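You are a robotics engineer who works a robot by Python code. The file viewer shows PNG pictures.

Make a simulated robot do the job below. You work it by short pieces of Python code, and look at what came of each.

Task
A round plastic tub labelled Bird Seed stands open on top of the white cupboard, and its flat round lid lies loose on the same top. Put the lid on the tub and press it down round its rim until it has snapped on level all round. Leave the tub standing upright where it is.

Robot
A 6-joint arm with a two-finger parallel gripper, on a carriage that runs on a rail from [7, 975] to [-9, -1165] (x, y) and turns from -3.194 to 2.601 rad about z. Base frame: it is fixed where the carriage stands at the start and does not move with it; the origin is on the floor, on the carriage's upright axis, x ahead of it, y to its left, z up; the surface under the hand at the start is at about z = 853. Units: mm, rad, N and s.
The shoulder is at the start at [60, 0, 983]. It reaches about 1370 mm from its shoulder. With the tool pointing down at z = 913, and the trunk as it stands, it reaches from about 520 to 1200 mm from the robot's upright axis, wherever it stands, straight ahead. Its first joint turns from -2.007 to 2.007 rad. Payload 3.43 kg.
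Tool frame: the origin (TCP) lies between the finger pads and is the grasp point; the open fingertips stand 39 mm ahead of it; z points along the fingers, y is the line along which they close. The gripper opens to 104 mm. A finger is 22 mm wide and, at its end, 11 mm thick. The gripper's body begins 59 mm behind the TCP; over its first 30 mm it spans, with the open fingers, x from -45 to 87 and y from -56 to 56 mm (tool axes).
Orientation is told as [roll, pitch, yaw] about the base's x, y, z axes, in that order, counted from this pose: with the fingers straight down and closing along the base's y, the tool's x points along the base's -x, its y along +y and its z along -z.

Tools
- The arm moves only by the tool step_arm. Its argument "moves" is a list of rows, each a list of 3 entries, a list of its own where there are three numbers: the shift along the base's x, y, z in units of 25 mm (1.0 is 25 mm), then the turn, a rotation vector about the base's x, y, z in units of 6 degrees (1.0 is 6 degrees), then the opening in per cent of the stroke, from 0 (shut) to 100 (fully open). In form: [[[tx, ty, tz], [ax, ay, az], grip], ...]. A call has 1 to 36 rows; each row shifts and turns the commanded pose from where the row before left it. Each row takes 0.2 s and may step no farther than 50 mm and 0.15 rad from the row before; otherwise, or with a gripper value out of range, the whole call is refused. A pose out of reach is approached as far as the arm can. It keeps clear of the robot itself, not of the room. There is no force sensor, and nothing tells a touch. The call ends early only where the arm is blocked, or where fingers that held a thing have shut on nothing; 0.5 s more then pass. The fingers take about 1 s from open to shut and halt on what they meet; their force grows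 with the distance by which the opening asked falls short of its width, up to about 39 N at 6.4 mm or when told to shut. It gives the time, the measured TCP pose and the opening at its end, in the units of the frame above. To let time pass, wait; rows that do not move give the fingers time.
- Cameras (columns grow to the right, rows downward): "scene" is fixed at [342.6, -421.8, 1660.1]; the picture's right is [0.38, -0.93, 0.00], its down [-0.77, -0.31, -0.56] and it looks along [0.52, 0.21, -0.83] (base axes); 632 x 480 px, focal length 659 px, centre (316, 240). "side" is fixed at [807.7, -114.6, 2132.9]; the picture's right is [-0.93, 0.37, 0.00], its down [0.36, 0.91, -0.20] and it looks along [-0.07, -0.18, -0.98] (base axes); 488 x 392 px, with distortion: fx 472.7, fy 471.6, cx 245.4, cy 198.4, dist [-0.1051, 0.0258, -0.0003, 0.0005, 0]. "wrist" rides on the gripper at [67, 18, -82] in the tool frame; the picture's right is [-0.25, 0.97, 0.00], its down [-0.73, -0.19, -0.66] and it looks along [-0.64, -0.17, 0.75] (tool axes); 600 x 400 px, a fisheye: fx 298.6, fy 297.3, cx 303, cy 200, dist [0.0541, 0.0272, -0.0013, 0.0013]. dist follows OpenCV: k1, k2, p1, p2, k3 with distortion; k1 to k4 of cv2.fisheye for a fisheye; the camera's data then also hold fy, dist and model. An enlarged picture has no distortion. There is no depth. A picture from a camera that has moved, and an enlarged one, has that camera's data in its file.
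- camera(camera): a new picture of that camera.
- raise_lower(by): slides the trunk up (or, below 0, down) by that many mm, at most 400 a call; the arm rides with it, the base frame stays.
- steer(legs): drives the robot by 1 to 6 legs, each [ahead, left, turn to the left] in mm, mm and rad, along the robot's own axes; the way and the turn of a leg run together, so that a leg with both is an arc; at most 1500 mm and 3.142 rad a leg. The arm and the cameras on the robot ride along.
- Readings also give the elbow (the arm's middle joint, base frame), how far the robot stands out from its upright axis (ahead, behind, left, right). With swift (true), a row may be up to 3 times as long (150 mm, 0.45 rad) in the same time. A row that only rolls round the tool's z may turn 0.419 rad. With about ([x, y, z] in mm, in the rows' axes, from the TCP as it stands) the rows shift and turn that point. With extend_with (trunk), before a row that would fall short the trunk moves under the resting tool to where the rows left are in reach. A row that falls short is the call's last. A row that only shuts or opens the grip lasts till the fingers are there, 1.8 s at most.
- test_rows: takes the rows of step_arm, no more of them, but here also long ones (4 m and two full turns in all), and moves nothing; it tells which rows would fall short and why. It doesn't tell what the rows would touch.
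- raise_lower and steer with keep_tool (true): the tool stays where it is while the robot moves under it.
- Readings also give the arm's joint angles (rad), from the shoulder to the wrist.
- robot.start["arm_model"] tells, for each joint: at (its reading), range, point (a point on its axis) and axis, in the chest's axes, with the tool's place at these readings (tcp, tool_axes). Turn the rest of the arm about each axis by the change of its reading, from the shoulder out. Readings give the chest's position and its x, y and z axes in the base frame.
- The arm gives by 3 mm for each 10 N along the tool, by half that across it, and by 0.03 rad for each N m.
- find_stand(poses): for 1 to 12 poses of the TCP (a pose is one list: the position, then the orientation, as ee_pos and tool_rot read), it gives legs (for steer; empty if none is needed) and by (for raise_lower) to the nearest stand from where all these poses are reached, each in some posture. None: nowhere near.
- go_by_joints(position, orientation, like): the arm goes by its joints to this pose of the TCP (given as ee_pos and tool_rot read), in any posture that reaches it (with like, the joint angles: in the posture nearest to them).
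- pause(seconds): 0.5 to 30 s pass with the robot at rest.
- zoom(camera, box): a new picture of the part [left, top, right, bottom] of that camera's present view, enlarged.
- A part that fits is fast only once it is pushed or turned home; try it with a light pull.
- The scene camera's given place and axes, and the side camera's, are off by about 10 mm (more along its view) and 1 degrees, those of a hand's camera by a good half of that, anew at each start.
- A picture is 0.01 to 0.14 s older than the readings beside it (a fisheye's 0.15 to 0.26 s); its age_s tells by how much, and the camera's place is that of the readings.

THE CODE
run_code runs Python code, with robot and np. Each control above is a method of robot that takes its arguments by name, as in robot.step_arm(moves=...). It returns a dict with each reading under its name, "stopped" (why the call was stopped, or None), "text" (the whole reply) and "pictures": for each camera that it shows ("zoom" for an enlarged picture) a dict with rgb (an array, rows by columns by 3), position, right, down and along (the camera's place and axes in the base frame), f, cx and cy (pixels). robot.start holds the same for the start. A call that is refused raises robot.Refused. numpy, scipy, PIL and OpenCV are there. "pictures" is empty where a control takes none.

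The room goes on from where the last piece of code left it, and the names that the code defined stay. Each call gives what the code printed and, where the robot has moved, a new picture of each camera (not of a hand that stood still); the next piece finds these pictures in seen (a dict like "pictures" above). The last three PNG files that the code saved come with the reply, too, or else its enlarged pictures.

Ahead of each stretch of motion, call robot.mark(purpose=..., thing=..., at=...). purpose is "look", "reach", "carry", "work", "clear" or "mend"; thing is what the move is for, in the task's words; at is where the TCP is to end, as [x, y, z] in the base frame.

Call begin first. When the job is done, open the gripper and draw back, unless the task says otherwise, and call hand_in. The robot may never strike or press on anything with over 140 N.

Request:
begin()

```text
The code runs in /workdir/runs/start0.
t: 0.0
ee_pos: [703.5, -96.8, 1113.0]
tool_rot: [0.001, -0.001, 0.0]
grip_width: 103.9
joint angles: [0.148, 0.361, 0.0, 1.976, 0.0, 0.805, -0.148]
elbow: [342.8, -42.5, 1614.5]
trunk travel left (down, up): [-598.0, 392.0]
robot x, y, heading: [-1.1, -0.9, -0.003]
stands out: [768.0, 291.0, 1206.0, 1396.0]
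chest position: [-0.9, 0.2, 983.5]
chest axes: [[1.0, 0.0, 0.0], [0.0, 1.0, 0.0], [0.0, 0.0, 1.0]]
at 0 s; pictures: scene, wrist, side
```

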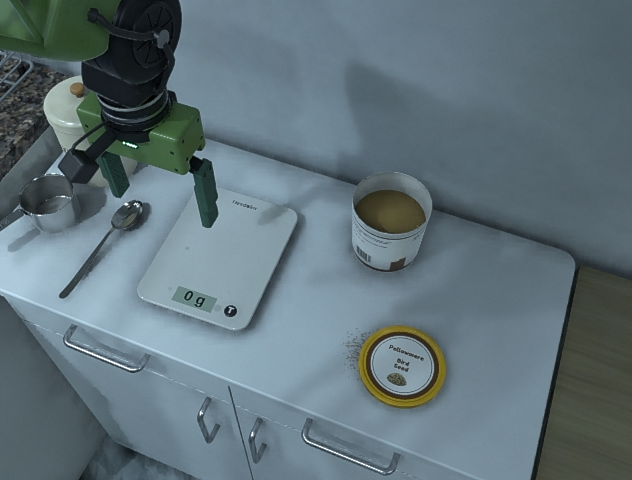

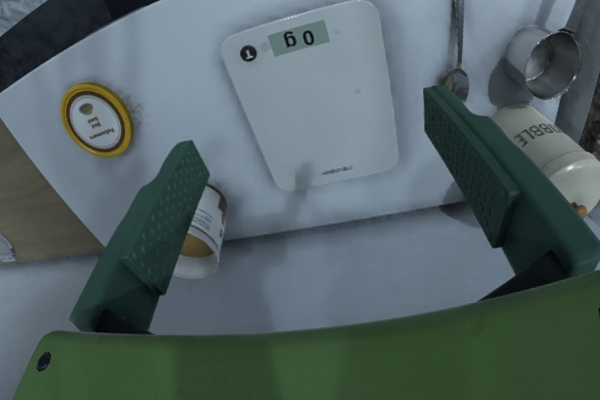

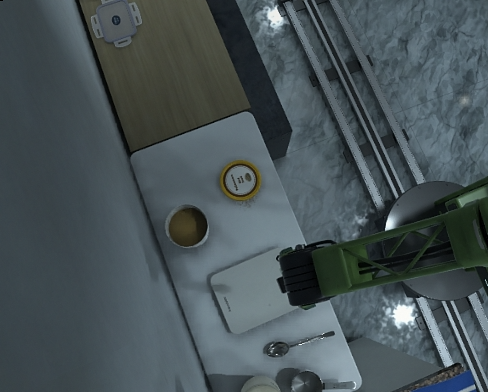

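```python
from PIL import Image
import cv2, json
print({k:v for k,v in robot.start.items() if k not in('pictures',)})
for k,p in robot.start['pictures'].items():
    print(k,{a:b for a,b in p.items() if a!='rgb'})
z1=robot.zoom(camera='scene',box=[335,160,455,280])['pictures']['zoom']
z2=robot.zoom(camera='scene',box=[340,305,460,425])['pictures']['zoom']
z3=robot.zoom(camera='side',box=[150,140,280,270])['pictures']['zoom']
for i,z in enumerate((z1,z2,z3)):
    print({a:b for a,b in z.items() if a!='rgb'}, z['rgb'].shape)
    Image.fromarray(z['rgb']).save(f'z{i}.png')
```

```text
{'stopped': None, 'text': 't: 0.0\nee_pos: [703.5, -96.8, 1113.0]\ntool_rot: [0.001, -0.001, 0.0]\ngrip_width: 103.9\njoint angles: [0.148, 0.361, 0.0, 1.976, 0.0, 0.805, -0.148]\nelbow: [342.8, -42.5, 1614.5]\ntrunk travel left (down, up): [-598.0, 392.0]\nrobot x, y, heading: [-1.1, -0.9, -0.003]\nstands out: [768.0, 291.0, 1206.0, 1396.0]\nchest position: [-0.9, 0.2, 983.5]\nchest axes: [[1.0, 0.0, 0.0], [0.0, 1.0, 0.0], [0.0, 0.0, 1.0]]', 't': 0.0, 'ee_pos': [703.5, -96.8, 1113.0], 'tool_rot': [0.001, -0.001, 0.0], 'grip_width': 103.9, 'joint angles': [0.148, 0.361, 0.0, 1.976, 0.0, 0.805, -0.148], 'elbow': [342.8, -42.5, 1614.5], 'trunk travel left (down, up)': [-598.0, 392.0], 'robot x, y, heading': [-1.1, -0.9, -0.003], 'stands out': [768.0, 291.0, 1206.0, 1396.0], 'chest position': [-0.9, 0.2, 983.5], 'chest axes': [[1.0, 0.0, 0.0], [0.0, 1.0, 0.0], [0.0, 0.0, 1.0]], 'arm_model': {'at': [0.14835, 0.36128, 0.0, 1.97606, -0.00017, 0.80425, -0.14835], 'range': [[-1.95477, 1.95477], [-0.31416, 2.70526], [0.0, 0.0], [0.03491, 2.56563], [-2.86234, 2.86234], [-2.00713, 2.00713], [-3.00197, 3.00197]], 'point': [[60.0, 0.0, -100.0], [60.0, 0.0, 0.0], [132.4, -10.8, 193.6], [344.1, -42.5, 629.1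], [480.8, -62.9, 560.4], [703.7, -96.2, 343.4], [703.7, -96.3, 273.4]], 'axis': [[0.0, 0.0, -1.0], [0.1479, 0.989, 0.0], [0.0, 0.0, 0.0], [0.1479, 0.989, 0.0], [0.7125, -0.1065, -0.6936], [0.1478, 0.989, -0.0001], [0.0, -0.0001, -1.0]], 'slides': [False, False, False, False, False, False, False], 'tcp': [703.7, -96.3, 129.0], 'tool_axes': [[-1.0, 0.0, 0.0], [0.0, 1.0, -0.0001], [0.0, -0.0001, -1.0]]}}
scene {'position': array([ 342.6, -421.8, 1660.1]), 'right': array([ 0.3751, -0.927 ,  0.    ]), 'down': array([-0.7666, -0.3102, -0.5622]), 'along': array([ 0.5212,  0.2109, -0.827 ]), 'f': 659.4, 'cx': 316.0, 'cy': 240.0, 'age_s': 0.094}
wrist {'position': array([ 635.9,  -78.8, 1195.3]), 'right': array([ 2.520e-01,  9.677e-01, -9.000e-04]), 'down': array([ 0.7291, -0.1893,  0.6577]), 'along': array([ 0.6363, -0.1664, -0.7533]), 'f': 298.6, 'cx': 303.0, 'cy': 200.0, 'fy': 297.3, 'dist': array([ 0.0541,  0.0272, -0.0013,  0.0013]), 'model': 'fisheye', 'age_s': 0.233}
side {'position': array([ 807.7, -114.6, 2132.9]), 'right': array([-0.9298,  0.3681,  0.    ]), 'down': array([ 0.361 ,  0.9117, -0.1961]), 'along': array([-0.0722, -0.1823, -0.9806]), 'f': 472.7, 'cx': 245.4, 'cy': 198.4, 'fy': 471.6, 'dist': array([-0.1051,  0.0258, -0.0003,  0.0005,  0.    ]), 'model': 'radial', 'age_s': 0.086}
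{'position': array([ 342.6, -421.8, 1660.1]), 'right': array([ 0.3751, -0.927 ,  0.    ]), 'down': array([-0.7666, -0.3102, -0.5622]), 'along': array([ 0.5212,  0.2109, -0.827 ]), 'f': 2637.6, 'cx': 0.0, 'cy': 320.0, 'age_s': 0.094} (480, 632, 3)
{'position': array([ 342.6, -421.8, 1660.1]), 'right': array([ 0.3751, -0.927 ,  0.    ]), 'down': array([-0.7666, -0.3102, -0.5622]), 'along': array([ 0.5212,  0.2109, -0.827 ]), 'f': 2637.6, 'cx': -20.0, 'cy': -260.0, 'age_s': 0.094} (480, 632, 3)
{'position': array([ 807.7, -114.6, 2132.9]), 'right': array([-0.9298,  0.3681,  0.    ]), 'down': array([ 0.361 ,  0.9117, -0.1961]), 'along': array([-0.0722, -0.1823, -0.9806]), 'f': 1411.9, 'cx': 335.5, 'cy': 175.8, 'age_s': 0.086} (392, 488, 3)
at 0 s; pictures: z0.png, z1.png, z2.png
```

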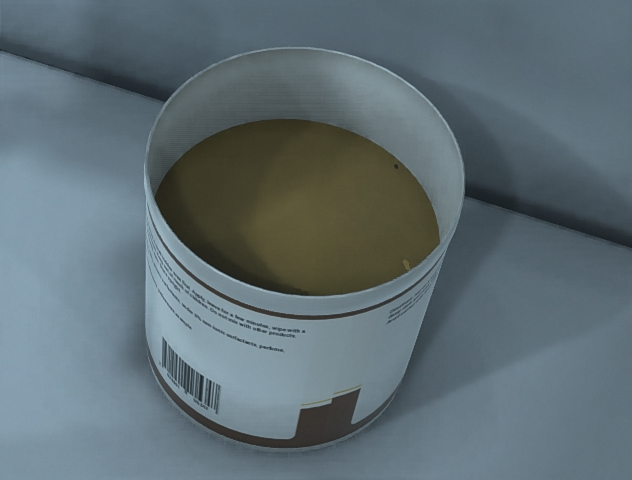

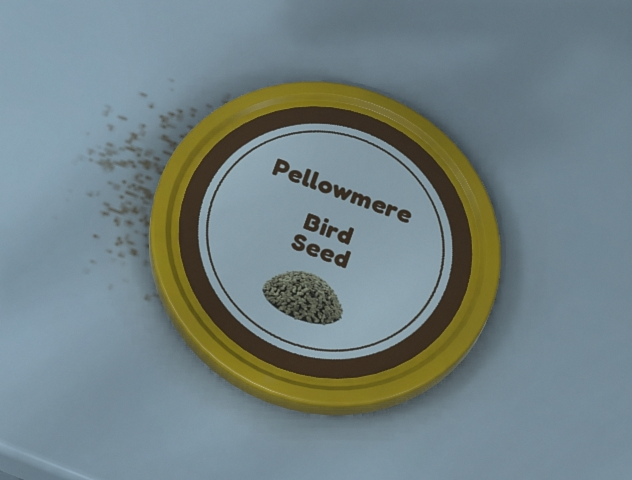

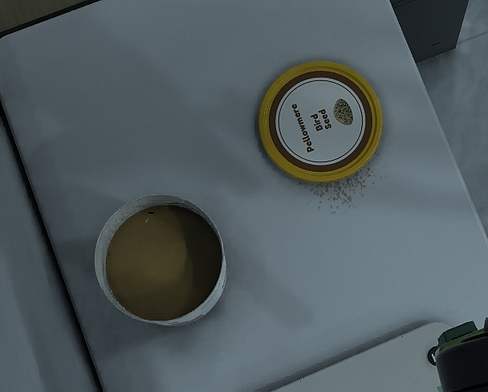

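```python
def Z(cam,box):
    return robot.zoom(camera=cam,box=box)['pictures']['zoom']
def save(p,n,s=1):
    im=Image.fromarray(p['rgb'] if isinstance(p,dict) else p)
    if s!=1: im=im.resize((int(im.width*s),int(im.height*s)),Image.BICUBIC)
    im.save(n)
def ray(p,u,v):
    if 'dist' in p:
        K=np.array([[p['f'],0,p['cx']],[0,p['fy'],p['cy']],[0,0,1.]])
        pt=np.array([[[u,v]]],float)
        if p['model']=='fisheye': x,y=cv2.fisheye.undistortPoints(pt,K,np.array(p['dist'],float))[0,0]
        else: x,y=cv2.undistortPoints(pt,K,np.array(p['dist'],float))[0,0]
    else:
        x=(u-p['cx'])/p['f']; y=(v-p['cy'])/p.get('fy',p['f'])
    d=p['right']*x+p['down']*y+p['along']
    return np.array(p['position'],float),d/np.linalg.norm(d)
def onz(p,u,v,z):
    o,d=ray(p,u,v); return o+d*(z-o[2])/d[2]
def proj(p,P):
    P=np.atleast_2d(P)-p['position']
    c=np.stack([P@p['right'],P@p['down'],P@p['along']],1)
    if 'dist' in p:
        K=np.array([[p['f'],0,p['cx']],[0,p['fy'],p['cy']],[0,0,1.]])
        if p['model']=='fisheye': return cv2.fisheye.projectPoints(c[None],np.zeros(3),np.zeros(3),K,np.array(p['dist'],float))[0][0]
        return cv2.projectPoints(c,np.zeros(3),np.zeros(3),K,np.array(p['dist'],float))[0][:,0]
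    return np.stack([p['cx']+p['f']*c[:,0]/c[:,2],p['cy']+p.get('fy',p['f'])*c[:,1]/c[:,2]],1)
def tri(*rays):
    A=np.zeros((3,3));b=np.zeros(3)
    for o,d in rays:
        M=np.eye(3)-np.outer(d,d);A+=M;b+=M@o
    X=np.linalg.solve(A,b)
    return X,[np.linalg.norm(np.cross(X-o,d)) for o,d in rays]
z4=Z('side',[200,150,282,215]); z5=Z('side',[146,194,228,259]); z6=Z('wrist',[40,70,160,170])
save(z4,'a.png',2);save(z5,'b.png',2);save(z6,'c.png',1.5)
print(tri(ray(z2,325,243),ray(z3,320,121)))
print(tri(ray(z1,305,171),ray(z3,160,260)))
for z in (853,863):
    print([onz(z2,*q,z).round(1) for q in[(150,240),(500,250),(320,82),(330,414)]])
    print([onz(z3,*q,z).round(1) for q in[(258,121),(382,121),(320,61),(320,183)]])
```

```text
(array([ 706.62352775, -399.76384421,  863.23651559]), [np.float64(4.514658648233205), np.float64(4.514658648233272)])
(array([ 883.19618376, -317.43089206,  955.45852472]), [np.float64(3.535769146427124), np.float64(3.5357691464272674)])
[array([ 688.5, -342. ,  853. ]), array([ 728.1, -449.3,  853. ]), array([ 764.3, -375.9,  853. ]), array([ 654.5, -414.6,  853. ])]
[array([ 761.4, -427.5,  853. ]), array([ 654., -385.,  853.]), array([ 686.5, -460.2,  853. ]), array([ 729.3, -351.5,  853. ])]
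[array([ 684.2, -343. ,  863. ]), array([ 723.3, -448.9,  863. ]), array([ 759. , -376.5,  863. ]), array([ 650.6, -414.7,  863. ])]
[array([ 761.8, -425.1,  863. ]), array([ 655.2, -382.9,  863. ]), array([ 687.5, -457.5,  863. ]), array([ 729.9, -349.7,  863. ])]
at 0 s; pictures: a.png, b.png, c.png
```

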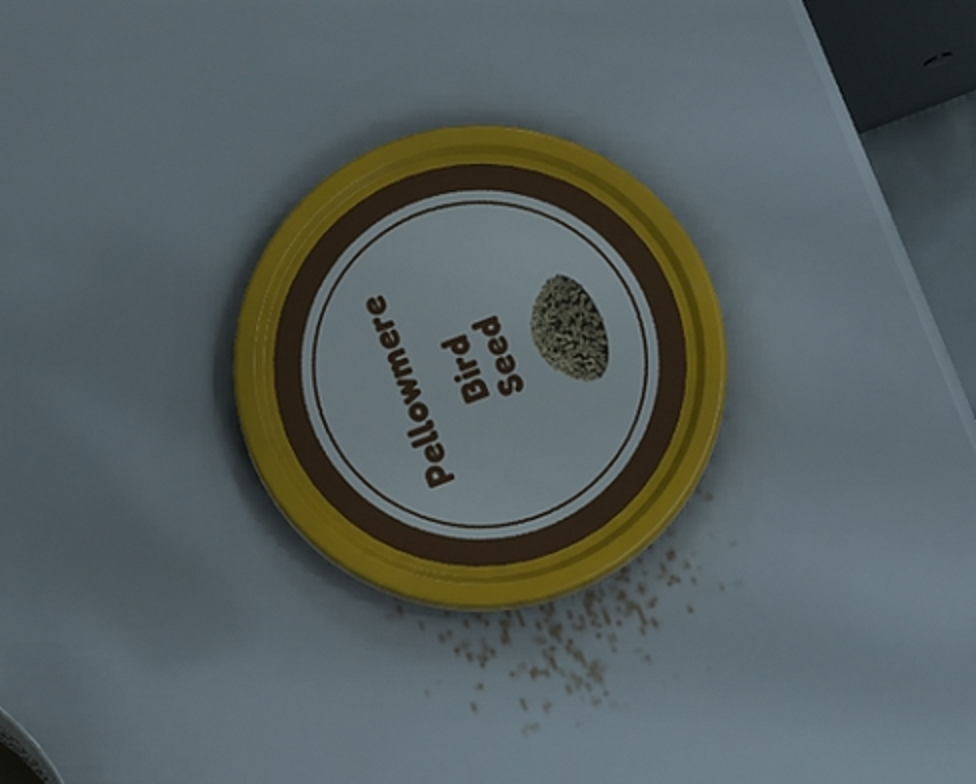

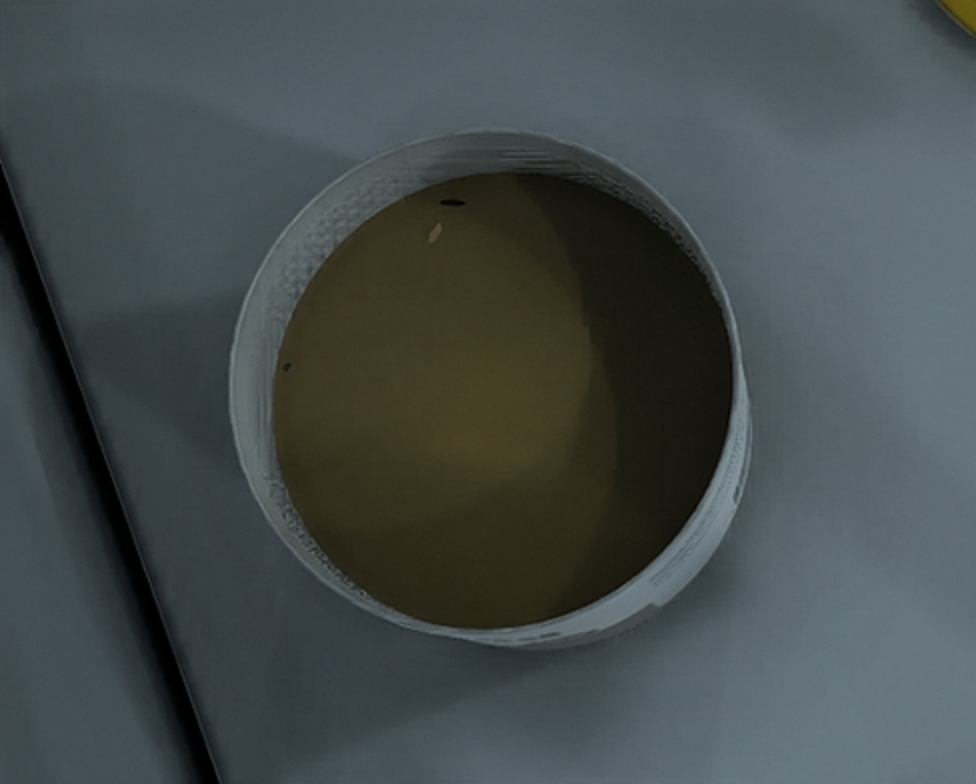

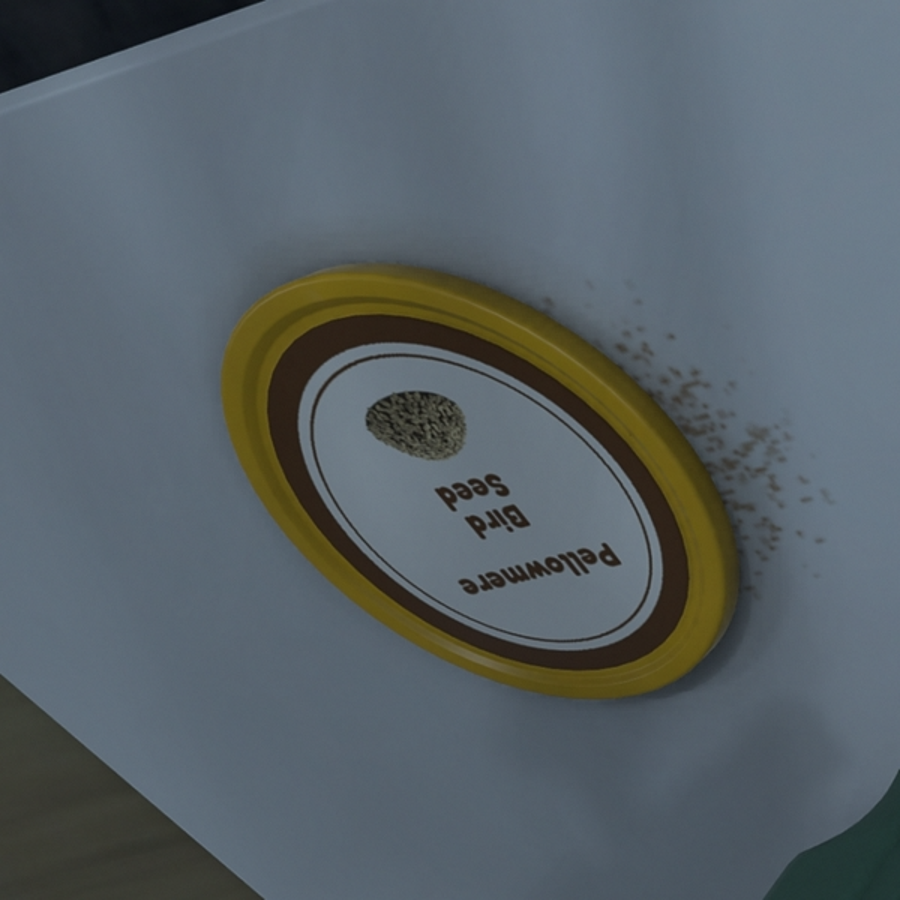

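```python
zf=Z('scene',[90,140,230,235]); zl=Z('wrist',[110,125,270,285]); zr=Z('wrist',[390,70,550,230])
save(zf,'a.png',2);save(zl,'b.png',1.5);save(zr,'c.png',1.5)
for z in (zf,zl,zr): print({a:b for a,b in z.items() if a!='rgb'}, z['rgb'].shape)
```

```text
{'position': array([ 342.6, -421.8, 1660.1]), 'right': array([ 0.3751, -0.927 ,  0.    ]), 'down': array([-0.7666, -0.3102, -0.5622]), 'along': array([ 0.5212,  0.2109, -0.827 ]), 'f': 2976.7, 'cx': 1020.2, 'cy': 477.0, 'age_s': 0.094} (480, 632, 3)
{'position': array([ 635.9,  -78.8, 1195.3]), 'right': array([ 2.520e-01,  9.677e-01, -9.000e-04]), 'down': array([ 0.7291, -0.1893,  0.6577]), 'along': array([ 0.6363, -0.1664, -0.7533]), 'f': 942.4, 'cx': 704.2, 'cy': 280.6, 'age_s': 0.233} (600, 600, 3)
{'position': array([ 635.9,  -78.8, 1195.3]), 'right': array([ 2.520e-01,  9.677e-01, -9.000e-04]), 'down': array([ 0.7291, -0.1893,  0.6577]), 'along': array([ 0.6363, -0.1664, -0.7533]), 'f': 770.9, 'cx': -230.9, 'cy': 471.5, 'age_s': 0.233} (600, 600, 3)
at 0 s; pictures: a.png, b.png, c.png
```

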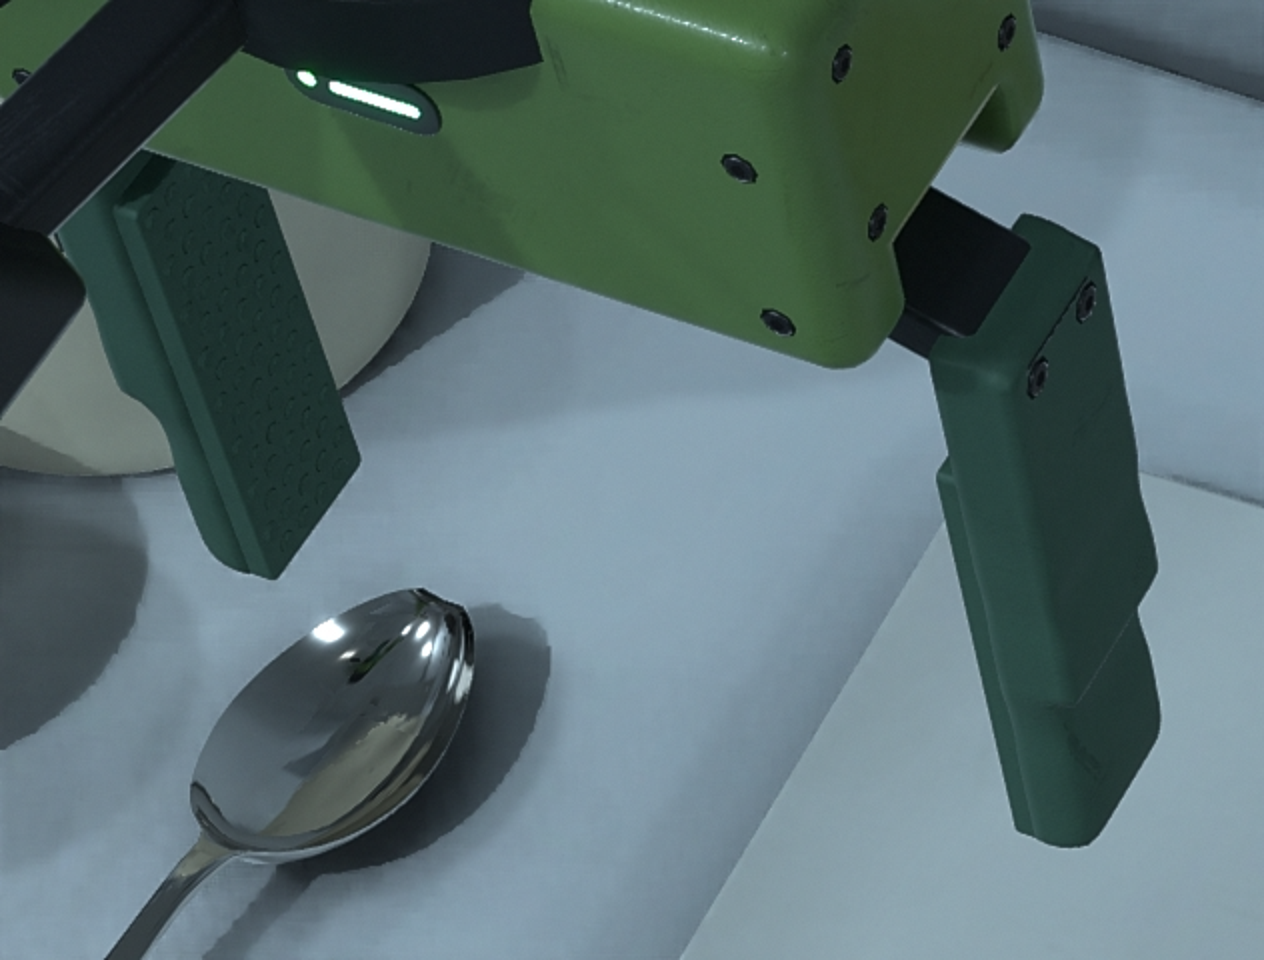

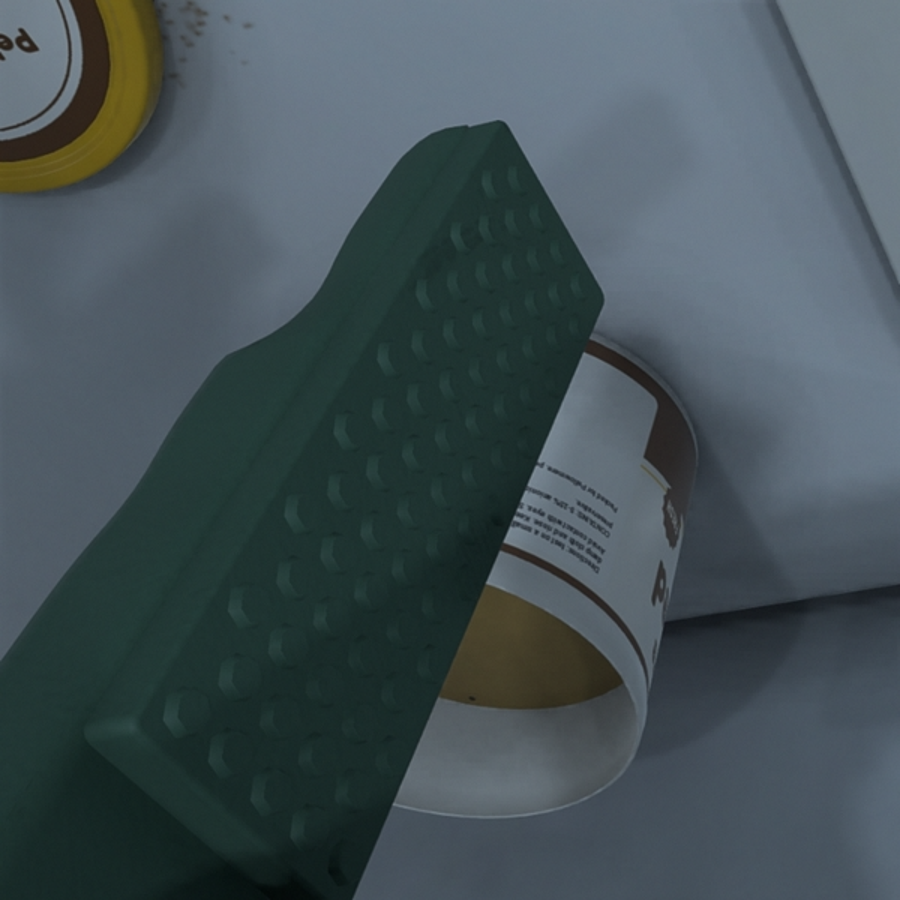

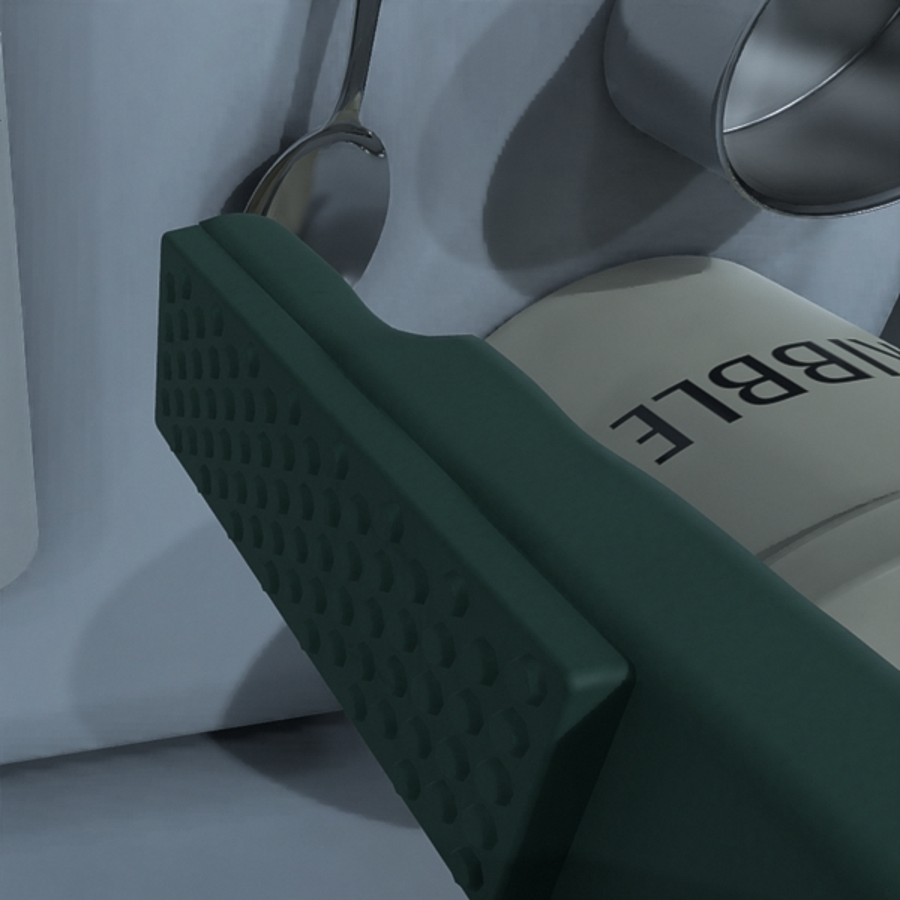

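```python
from scipy.spatial.transform import Rotation as Rot
from scipy.optimize import least_squares
from scipy import ndimage as ndi
R0=np.diag([-1.,1,-1])
def toolR(rpy): return Rot.from_euler('xyz',rpy).as_matrix()@R0
st=robot.start
Rt=toolR(st['tool_rot']); Pt=np.array(st['ee_pos'])
for p,uv,y in [(zl,(501,119),-52),(zl,(606,299),-52),(zl,(135,728),-52),(zr,(161,233),52),(zr,(155,425),52),(zr,(570,680),52)]:
    o,d=ray(p,uv[0]/1.5,uv[1]/1.5); o=Rt.T@(o-Pt); d=Rt.T@d
    print('on y',(o+d*(y-o[1])/d[1]).round(1),'on z39',(o+d*(39-o[2])/d[2]).round(1))
for uv in [(275,580),(362,461),(1016,830)]:
    o,d=ray(zf,uv[0]/2,uv[1]/2); o=Rt.T@(o-Pt); d=Rt.T@d
    print('scene on z39',(o+d*(39-o[2])/d[2]).round(1))
# cupboard edges
S0=st['pictures']['scene']; D0=st['pictures']['side']; W0=st['pictures']['wrist']
print([onz(S0,*q,853).round(0) for q in[(10,291),(230,378),(480,478),(572,255),(535,460),(215,141)]])
print([onz(D0,*q,853).round(0) for q in[(253,114),(360,382),(131,154),(208,385)]])
za=Z('scene',[352,350,412,410]); zb=Z('wrist',[55,75,110,130]); zc=Z('scene',[375,318,450,375])
save(za,'a.png',2);save(zb,'b.png',1.5);save(zc,'c.png',2)
```

```text
on y [ 14.9 -52.   41.1] on z39 [ 15.8 -50.8  39. ]
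on y [ -7.6 -52.   41.2] on z39 [ -6.3 -50.7  39. ]
on y [ 14.9 -52.  -31.4] on z39 [ -57.9 -148.9   39. ]
on y [22.3 52.  21.4] on z39 [14.6 57.7 39. ]
on y [ 3.1 52.  21.6] on z39 [-7.6 57.7 39. ]
on y [ 21.6  52.  -39.1] on z39 [-61.2 113.2  39. ]
scene on z39 [21.8 49.  39. ]
scene on z39 [ 1.3 48.9 39. ]
scene on z39 [ 21.1 -54.1  39. ]
[array([609., 150., 853.]), array([ 609., -194.,  853.]), array([ 607., -525.,  853.]), array([ 967., -572.,  853.]), array([ 653., -581.,  853.]), array([972.,  12., 853.])]
[array([ 602., -575.,  853.]), array([616., 214., 853.]), array([ 968., -592.,  853.]), array([987.,  73., 853.])]
at 0 s; pictures: a.png, b.png, c.png
```

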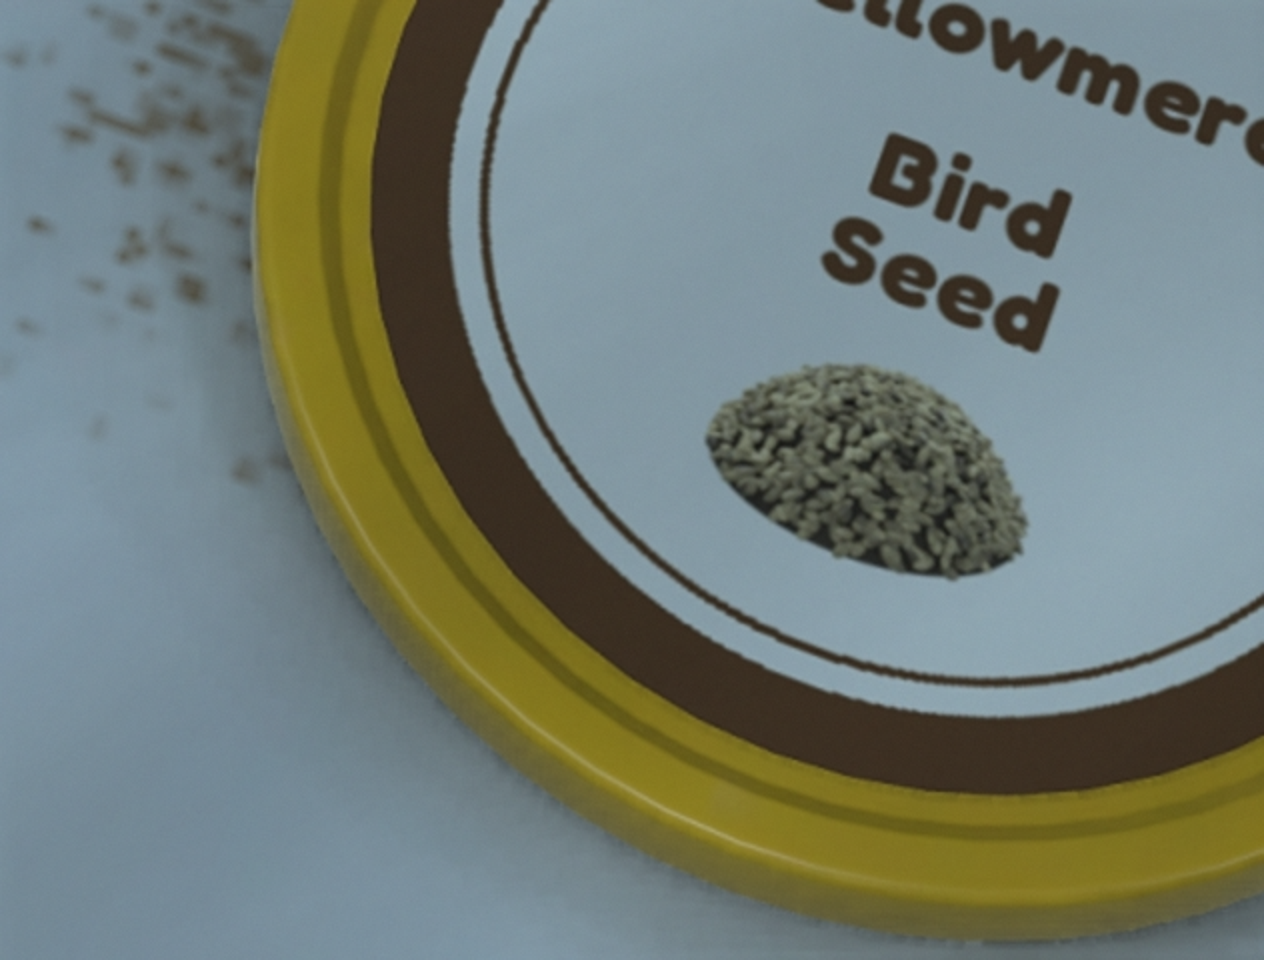

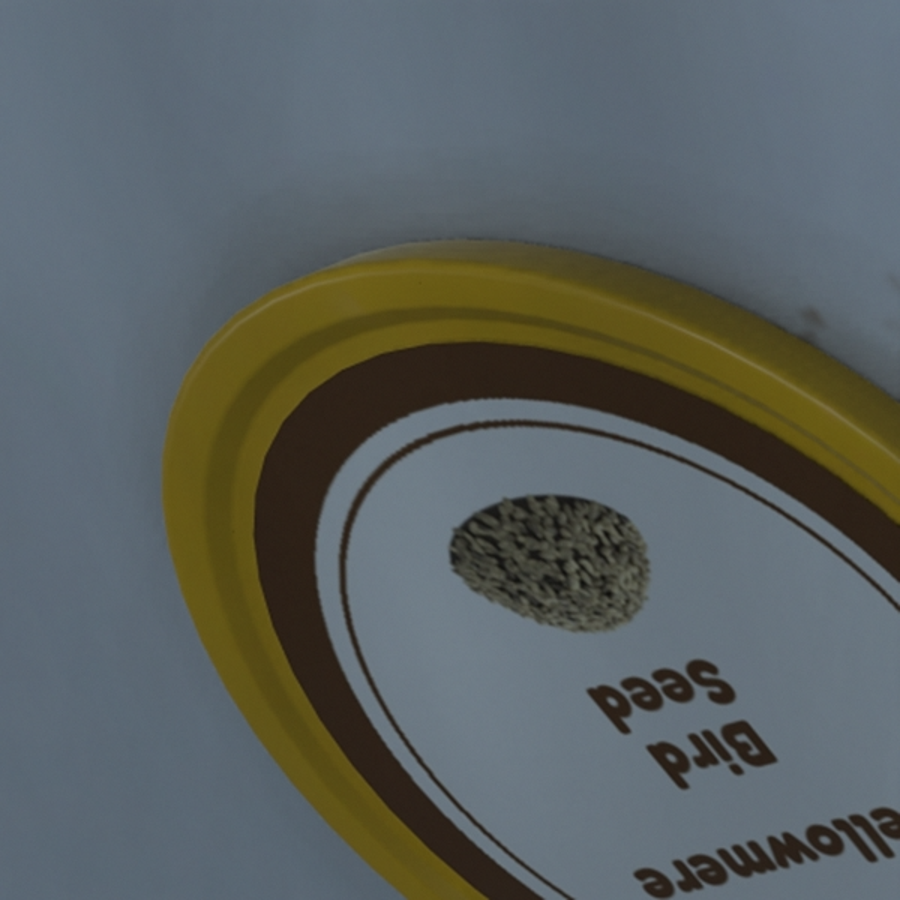

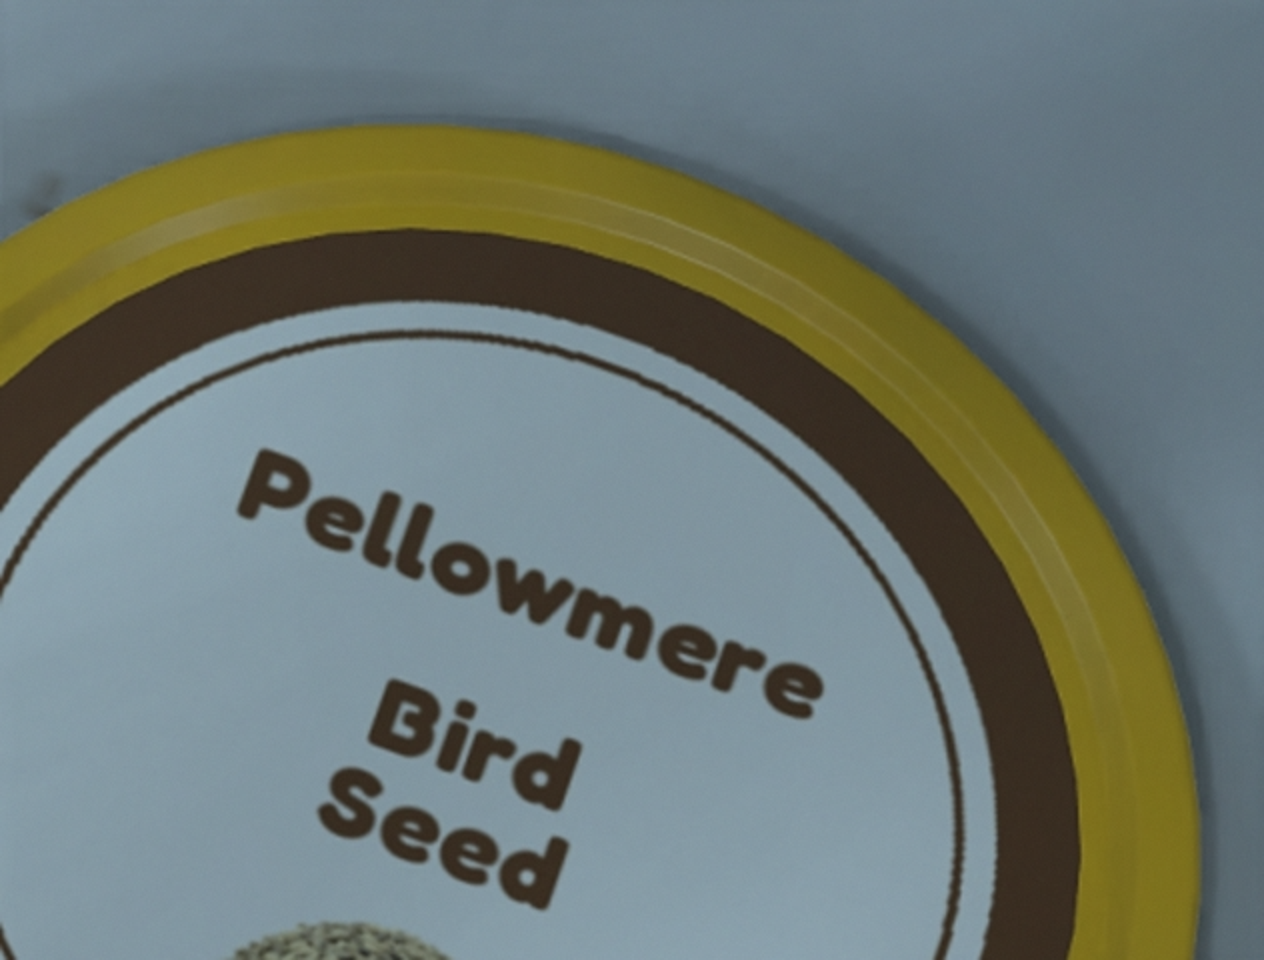

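```python
w_sc=Z('wrist',[225,0,345,90]); s_sc=Z('scene',[150,260,260,340]); d_sc=Z('side',[200,235,345,350])
w_tub=Z('wrist',[160,175,250,290])
s_tub=Z('scene',[345,165,440,280])
s_lid=Z('scene',[352,320,452,412])
s_cor=Z('scene',[520,220,625,300]); d_cor=Z('side',[115,95,275,200])
w_spoon=Z('wrist',[430,0,600,130])
save(w_sc,'a.png',1.5);save(s_sc,'b.png',2);save(s_tub,'c.png',2)
def rows_path(P0,R0_,pts,grips,vmax=40.,wmax=0.14,ease=True):
    pass
```

```text
at 0 s; pictures: a.png, b.png, c.png
```

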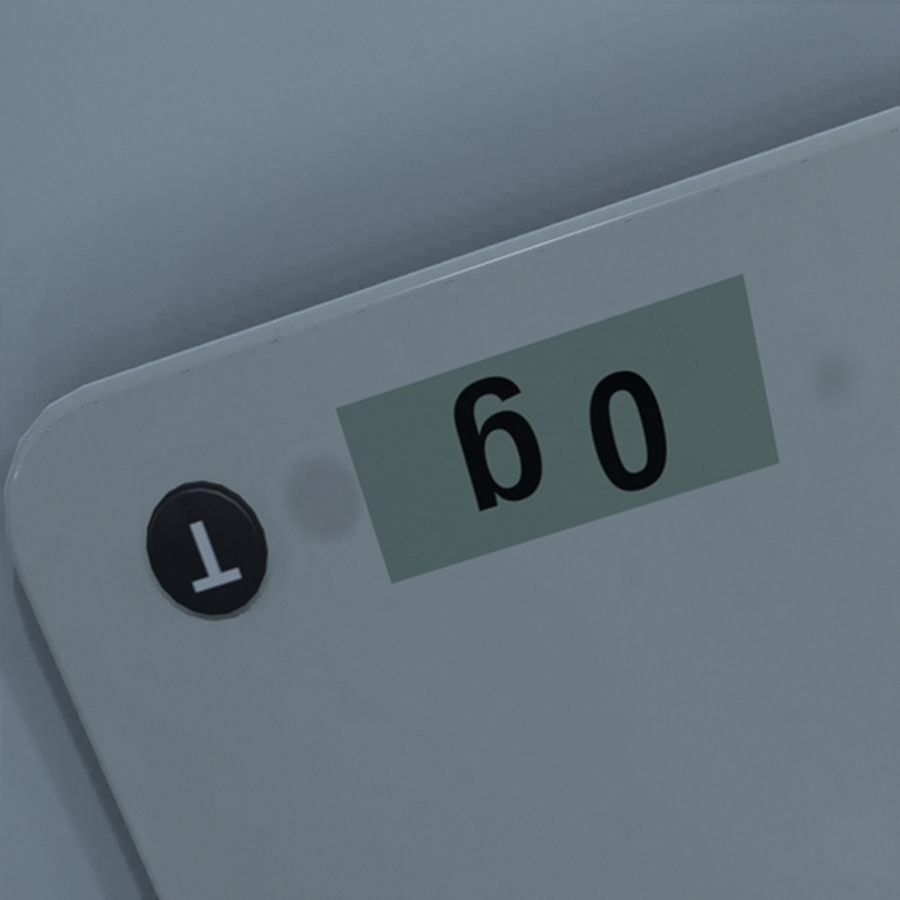

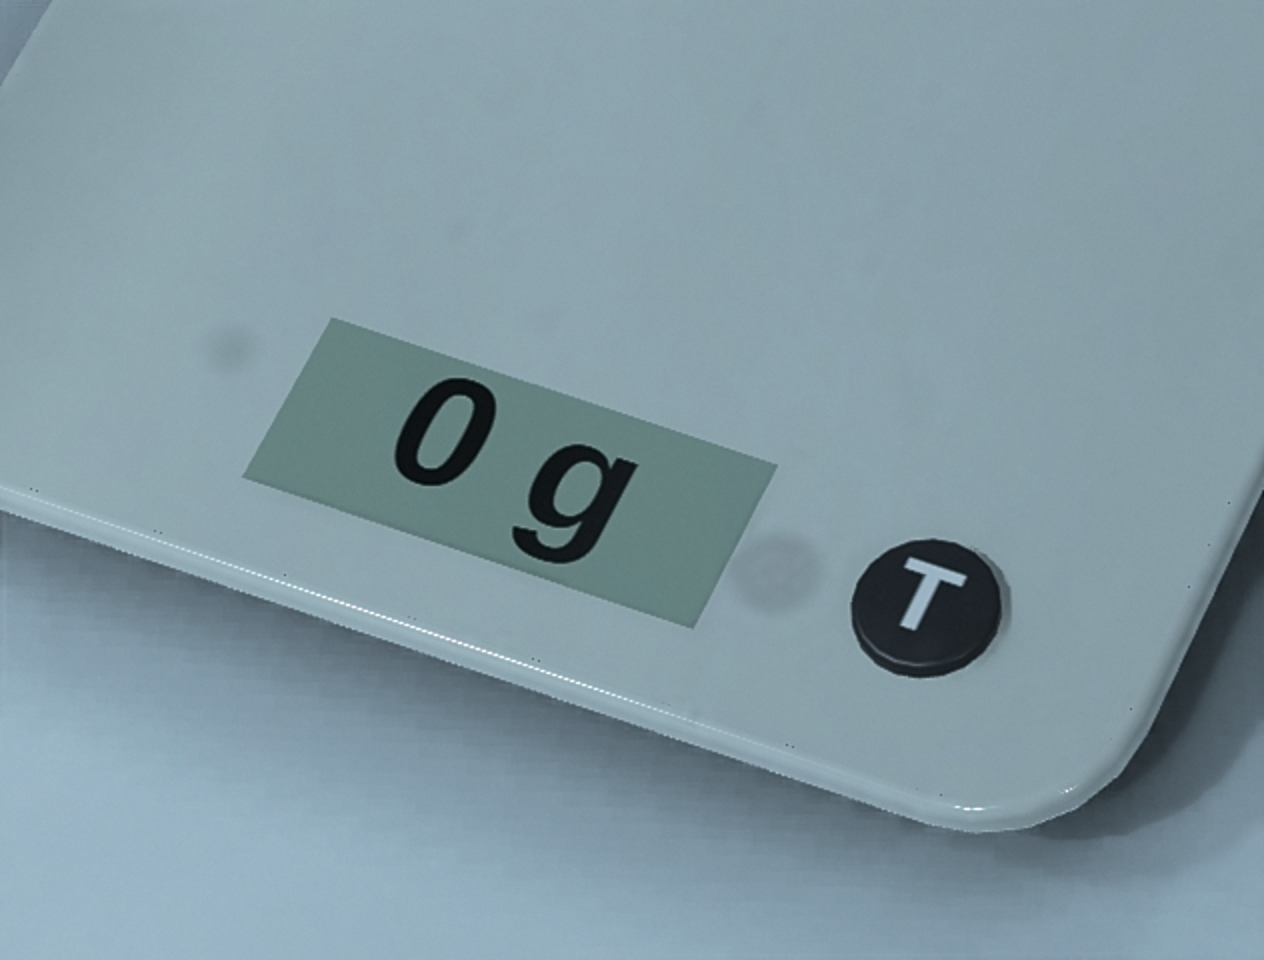

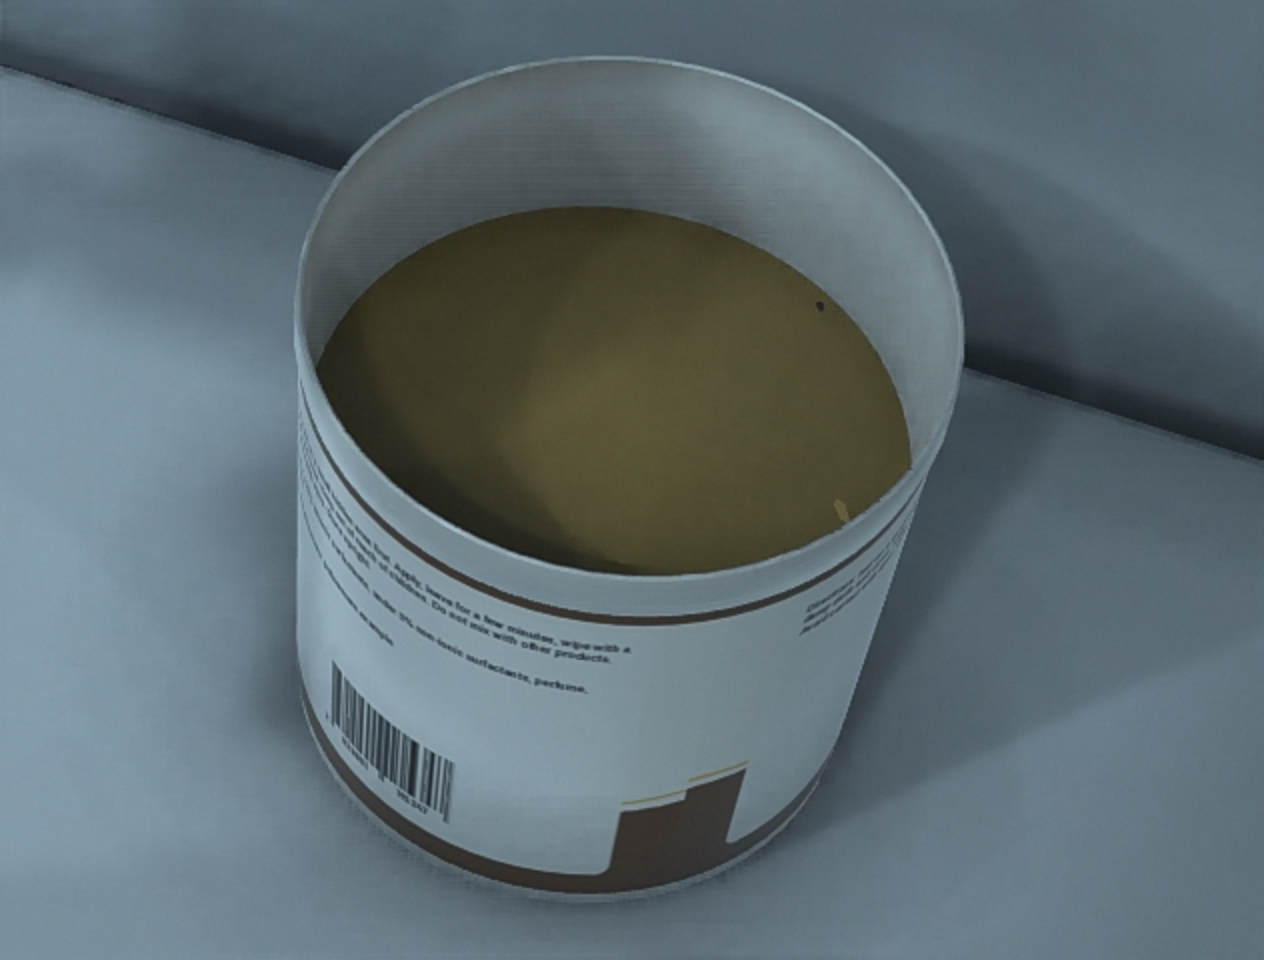

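```python
from scipy.interpolate import BSpline
cmdP=np.array(st['ee_pos'],float); cmdR=Rot.identity(); grip=100.
def mkrows(P1,R1=None,g=None,via=(),v=35.,w=0.13,n=None):
    """Bezier path from the commanded pose, eased at both ends"""
    R1=cmdR if R1 is None else R1; g=grip if g is None else g
    C=np.array([cmdP,*via,P1],float); k=len(C)-1
    B=BSpline([0]*(k+1)+[1]*(k+1),C,k)
    tt=np.linspace(0,1,400); pts=B(tt); s=np.r_[0,np.cumsum(np.linalg.norm(np.diff(pts,axis=0),axis=1))]
    rv=(R1*cmdR.inv()).as_rotvec()
    m=max(s[-1]/v,np.linalg.norm(rv)/w)
    if n is None: n=int(np.ceil(m))+(1 if m>1 else 0)
    n=max(n,1); wt=np.ones(n)
    if n>2: wt[0]=wt[-1]=0.5
    f=np.r_[0,np.cumsum(wt)/wt.sum()]
    Q=np.stack([np.interp(f*s[-1],s,pts[:,i]) for i in range(3)],1) if s[-1]>1e-6 else np.tile(cmdP,(n+1,1))
    return [[list(map(float,(Q[i+1]-Q[i])/25)),list(map(float,rv*(f[i+1]-f[i])/np.radians(6))),float(g)] for i in range(n)]
def run(rows,**kw):
    global cmdP,cmdR,grip,last
    r=robot.step_arm(moves=rows,**kw)
    for t,a,g in rows:
        cmdP=cmdP+25*np.array(t); cmdR=Rot.from_rotvec(np.radians(6)*np.array(a))*cmdR; grip=g
    last=r
    print('t',r['t'],'cmd',cmdP.round(1),'ee',r['ee_pos'],r['tool_rot'],'grip',r['grip_width'],'stopped',r['stopped'])
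    return r
Y90=Rot.from_euler('z',np.pi/2)
tgt=[712,-452,935]
rows=mkrows(tgt,Y90,via=[(712,-440,1060)])
print(len(rows),robot.test_rows(moves=rows)['text'])
robot.mark(purpose='reach',thing='lid',at=tgt)
r1=run(rows)
print(r1['text'])
```

```text
14 would fall short: row 6, 7, 8, 9, 10, 11, 12, 13, 14 (row 6: the arm would meet the robot's body; short by 18.0 mm and 0.07 rad; no clear posture reaches the last pose from here; with extend_with the robot looks for a place from which the rows are in reach)
t 1.6 cmd [ 712. -452.  935.] ee [707.5, -252.3, 1079.5] [0.004, -0.002, 0.595] grip 103.9 stopped None
t: 1.6
ee_pos: [707.5, -252.3, 1079.5]
tool_rot: [0.004, -0.002, 0.595]
grip_width: 103.9
joint angles: [0.374, 0.442, 0.0, 1.916, 0.007, 0.784, -0.974]
elbow: [372.7, -123.5, 1589.7]
out of reach, approached as far as the arm can: row 6 (row 6: the arm would meet the robot's body; short by 19.0 mm and 0.07 rad)
joints allow a turn about the tool's z of: [3.84, -1.92]
trunk travel left (down, up): [-598.0, 392.0]
robot x, y, heading: [-1.1, -0.9, -0.003]
stands out: [778.0, 291.0, 1206.0, 1396.0]
chest position: [-1.0, 0.3, 983.5]
chest axes: [[1.0, 0.0001, 0.0001], [-0.0001, 1.0, -0.0001], [-0.0001, 0.0001, 1.0]]
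at 2 s; pictures: scene, wrist, side
```

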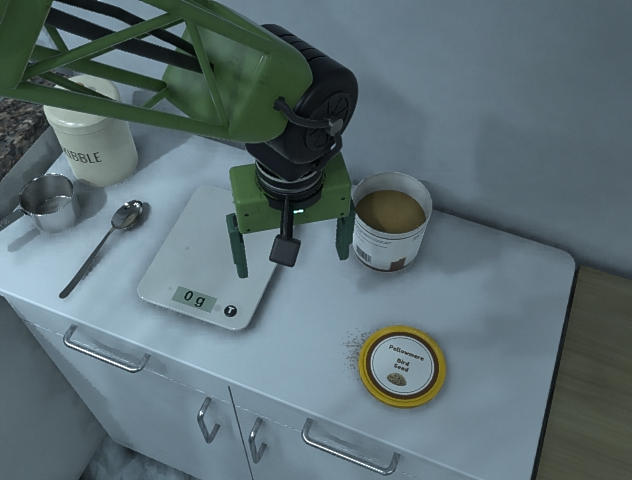

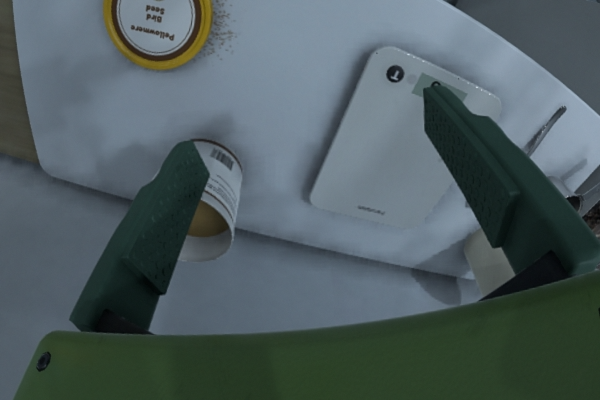

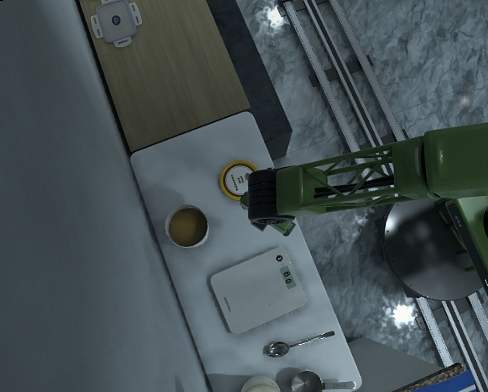

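```python
def sync(r):
    global cmdP,cmdR
    cmdP=np.array(r['ee_pos'],float); cmdR=Rot.from_euler('xyz',r['tool_rot'])
sync(r1)
P1=dict(seen)
for yaw in (0,0.6,1.0,1.571):
    tx=np.array([-np.cos(yaw),-np.sin(yaw),0])
    poses=[[*(np.array([712,-402,893])+45*tx),0,0,yaw],[*(np.array([712,-402,1030])+35*tx),0,0,yaw],[*(np.array([888,-318,1030])+35*tx),0,0,yaw],[940,-318,985,0,0,yaw],[888,-372,985,0,0,yaw],[835,-318,985,0,0,yaw]]
    poses=[list(map(float,p)) for p in poses]
    print(yaw,robot.find_stand(poses=poses)['text'])
    print('   ',robot.test_rows(moves=mkrows(poses[0][:3],Rot.from_euler('z',yaw)))['text'])
    print('   ',robot.test_rows(moves=mkrows(poses[2][:3],Rot.from_euler('z',yaw)))['text'])
s_f1=Z('scene',[220,200,365,290]); w1_lid=Z('wrist',[95,0,240,80]); w1_tub=Z('wrist',[160,130,255,270]); w1_sc=Z('wrist',[370,45,480,125]); d1_sc=Z('side',[250,240,330,305])
save(s_f1,'a.png',2);save(w1_lid,'b.png',1.5);save(w1_tub,'c.png',1.5)
```

```text
0 legs: [[0.0, 0.0, -0.262]]
by: 0.0
    would fall short: row 1, 2, 3, 4, 5, 6, 7, 8 (row 1: the arm would meet the robot's body; short by 17.0 mm and 0.035 rad; no clear posture reaches the last pose from here; with extend_with the robot looks for a place from which the rows are in reach)
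    would fall short: row 1, 2, 3, 4, 5, 6 (row 1: the arm would meet the robot's body; short by 8.0 mm and 0.035 rad; no clear posture reaches the last pose from here; it does with the tool turned by [-0.262, 0.0, 0.0] rad about the base axes; with extend_with the robot looks for a place from which the rows are in reach)
0.6 legs: [[0.0, 0.0, -0.262]]
by: 0.0
    would fall short: row 1, 2, 3, 4, 5, 6, 7, 8, 9 (row 1: the arm would meet the robot's body; short by 16.0 mm and 0.0 rad; no clear posture reaches the last pose from here; with extend_with the robot looks for a place from which the rows are in reach)
    would fall short: row 1, 2, 3, 4, 5, 6, 7 (row 1: the arm would meet the robot's body; short by 12.0 mm and 0.0 rad; no clear posture reaches the last pose from here; it does with the tool turned by [-0.209, -0.14, 0.0] rad about the base axes; with extend_with the robot looks for a place from which the rows are in reach)
1.0 legs: [[0.0, 0.0, -0.262]]
by: 0.0
    would fall short: row 1, 2, 3, 4, 5, 6, 7, 8, 9 (row 1: the arm would meet the robot's body; short by 16.0 mm and 0.017 rad; no clear posture reaches the last pose from here; with extend_with the robot looks for a place from which the rows are in reach)
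    would fall short: row 1, 2, 3, 4, 5, 6, 7 (row 1: the arm would meet the robot's body; short by 14.0 mm and 0.035 rad; no clear posture reaches the last pose from here; it does with the tool turned by [-0.262, -0.052, 0.0] rad about the base axes; with extend_with the robot looks for a place from which the rows are in reach)
1.571 legs: [[0.0, 0.0, -0.262]]
by: 100.0
    would fall short: row 1, 2, 3, 4, 5, 6, 7, 8, 9 (row 1: the arm would meet the robot's body; short by 17.0 mm and 0.07 rad; no clear posture reaches the last pose from here; with extend_with the robot looks for a place from which the rows are in reach)
    would fall short: row 1, 2, 3, 4, 5, 6, 7, 8, 9 (row 1: the arm would meet the robot's body; short by 10.0 mm and 0.052 rad; no clear posture reaches the last pose from here; it does with the tool turned by [-0.262, 0.0, 0.0] rad about the base axes; with extend_with the robot looks for a place from which the rows are in reach)
at 2 s; pictures: scene, wrist, side, a.png, b.png, c.png
```

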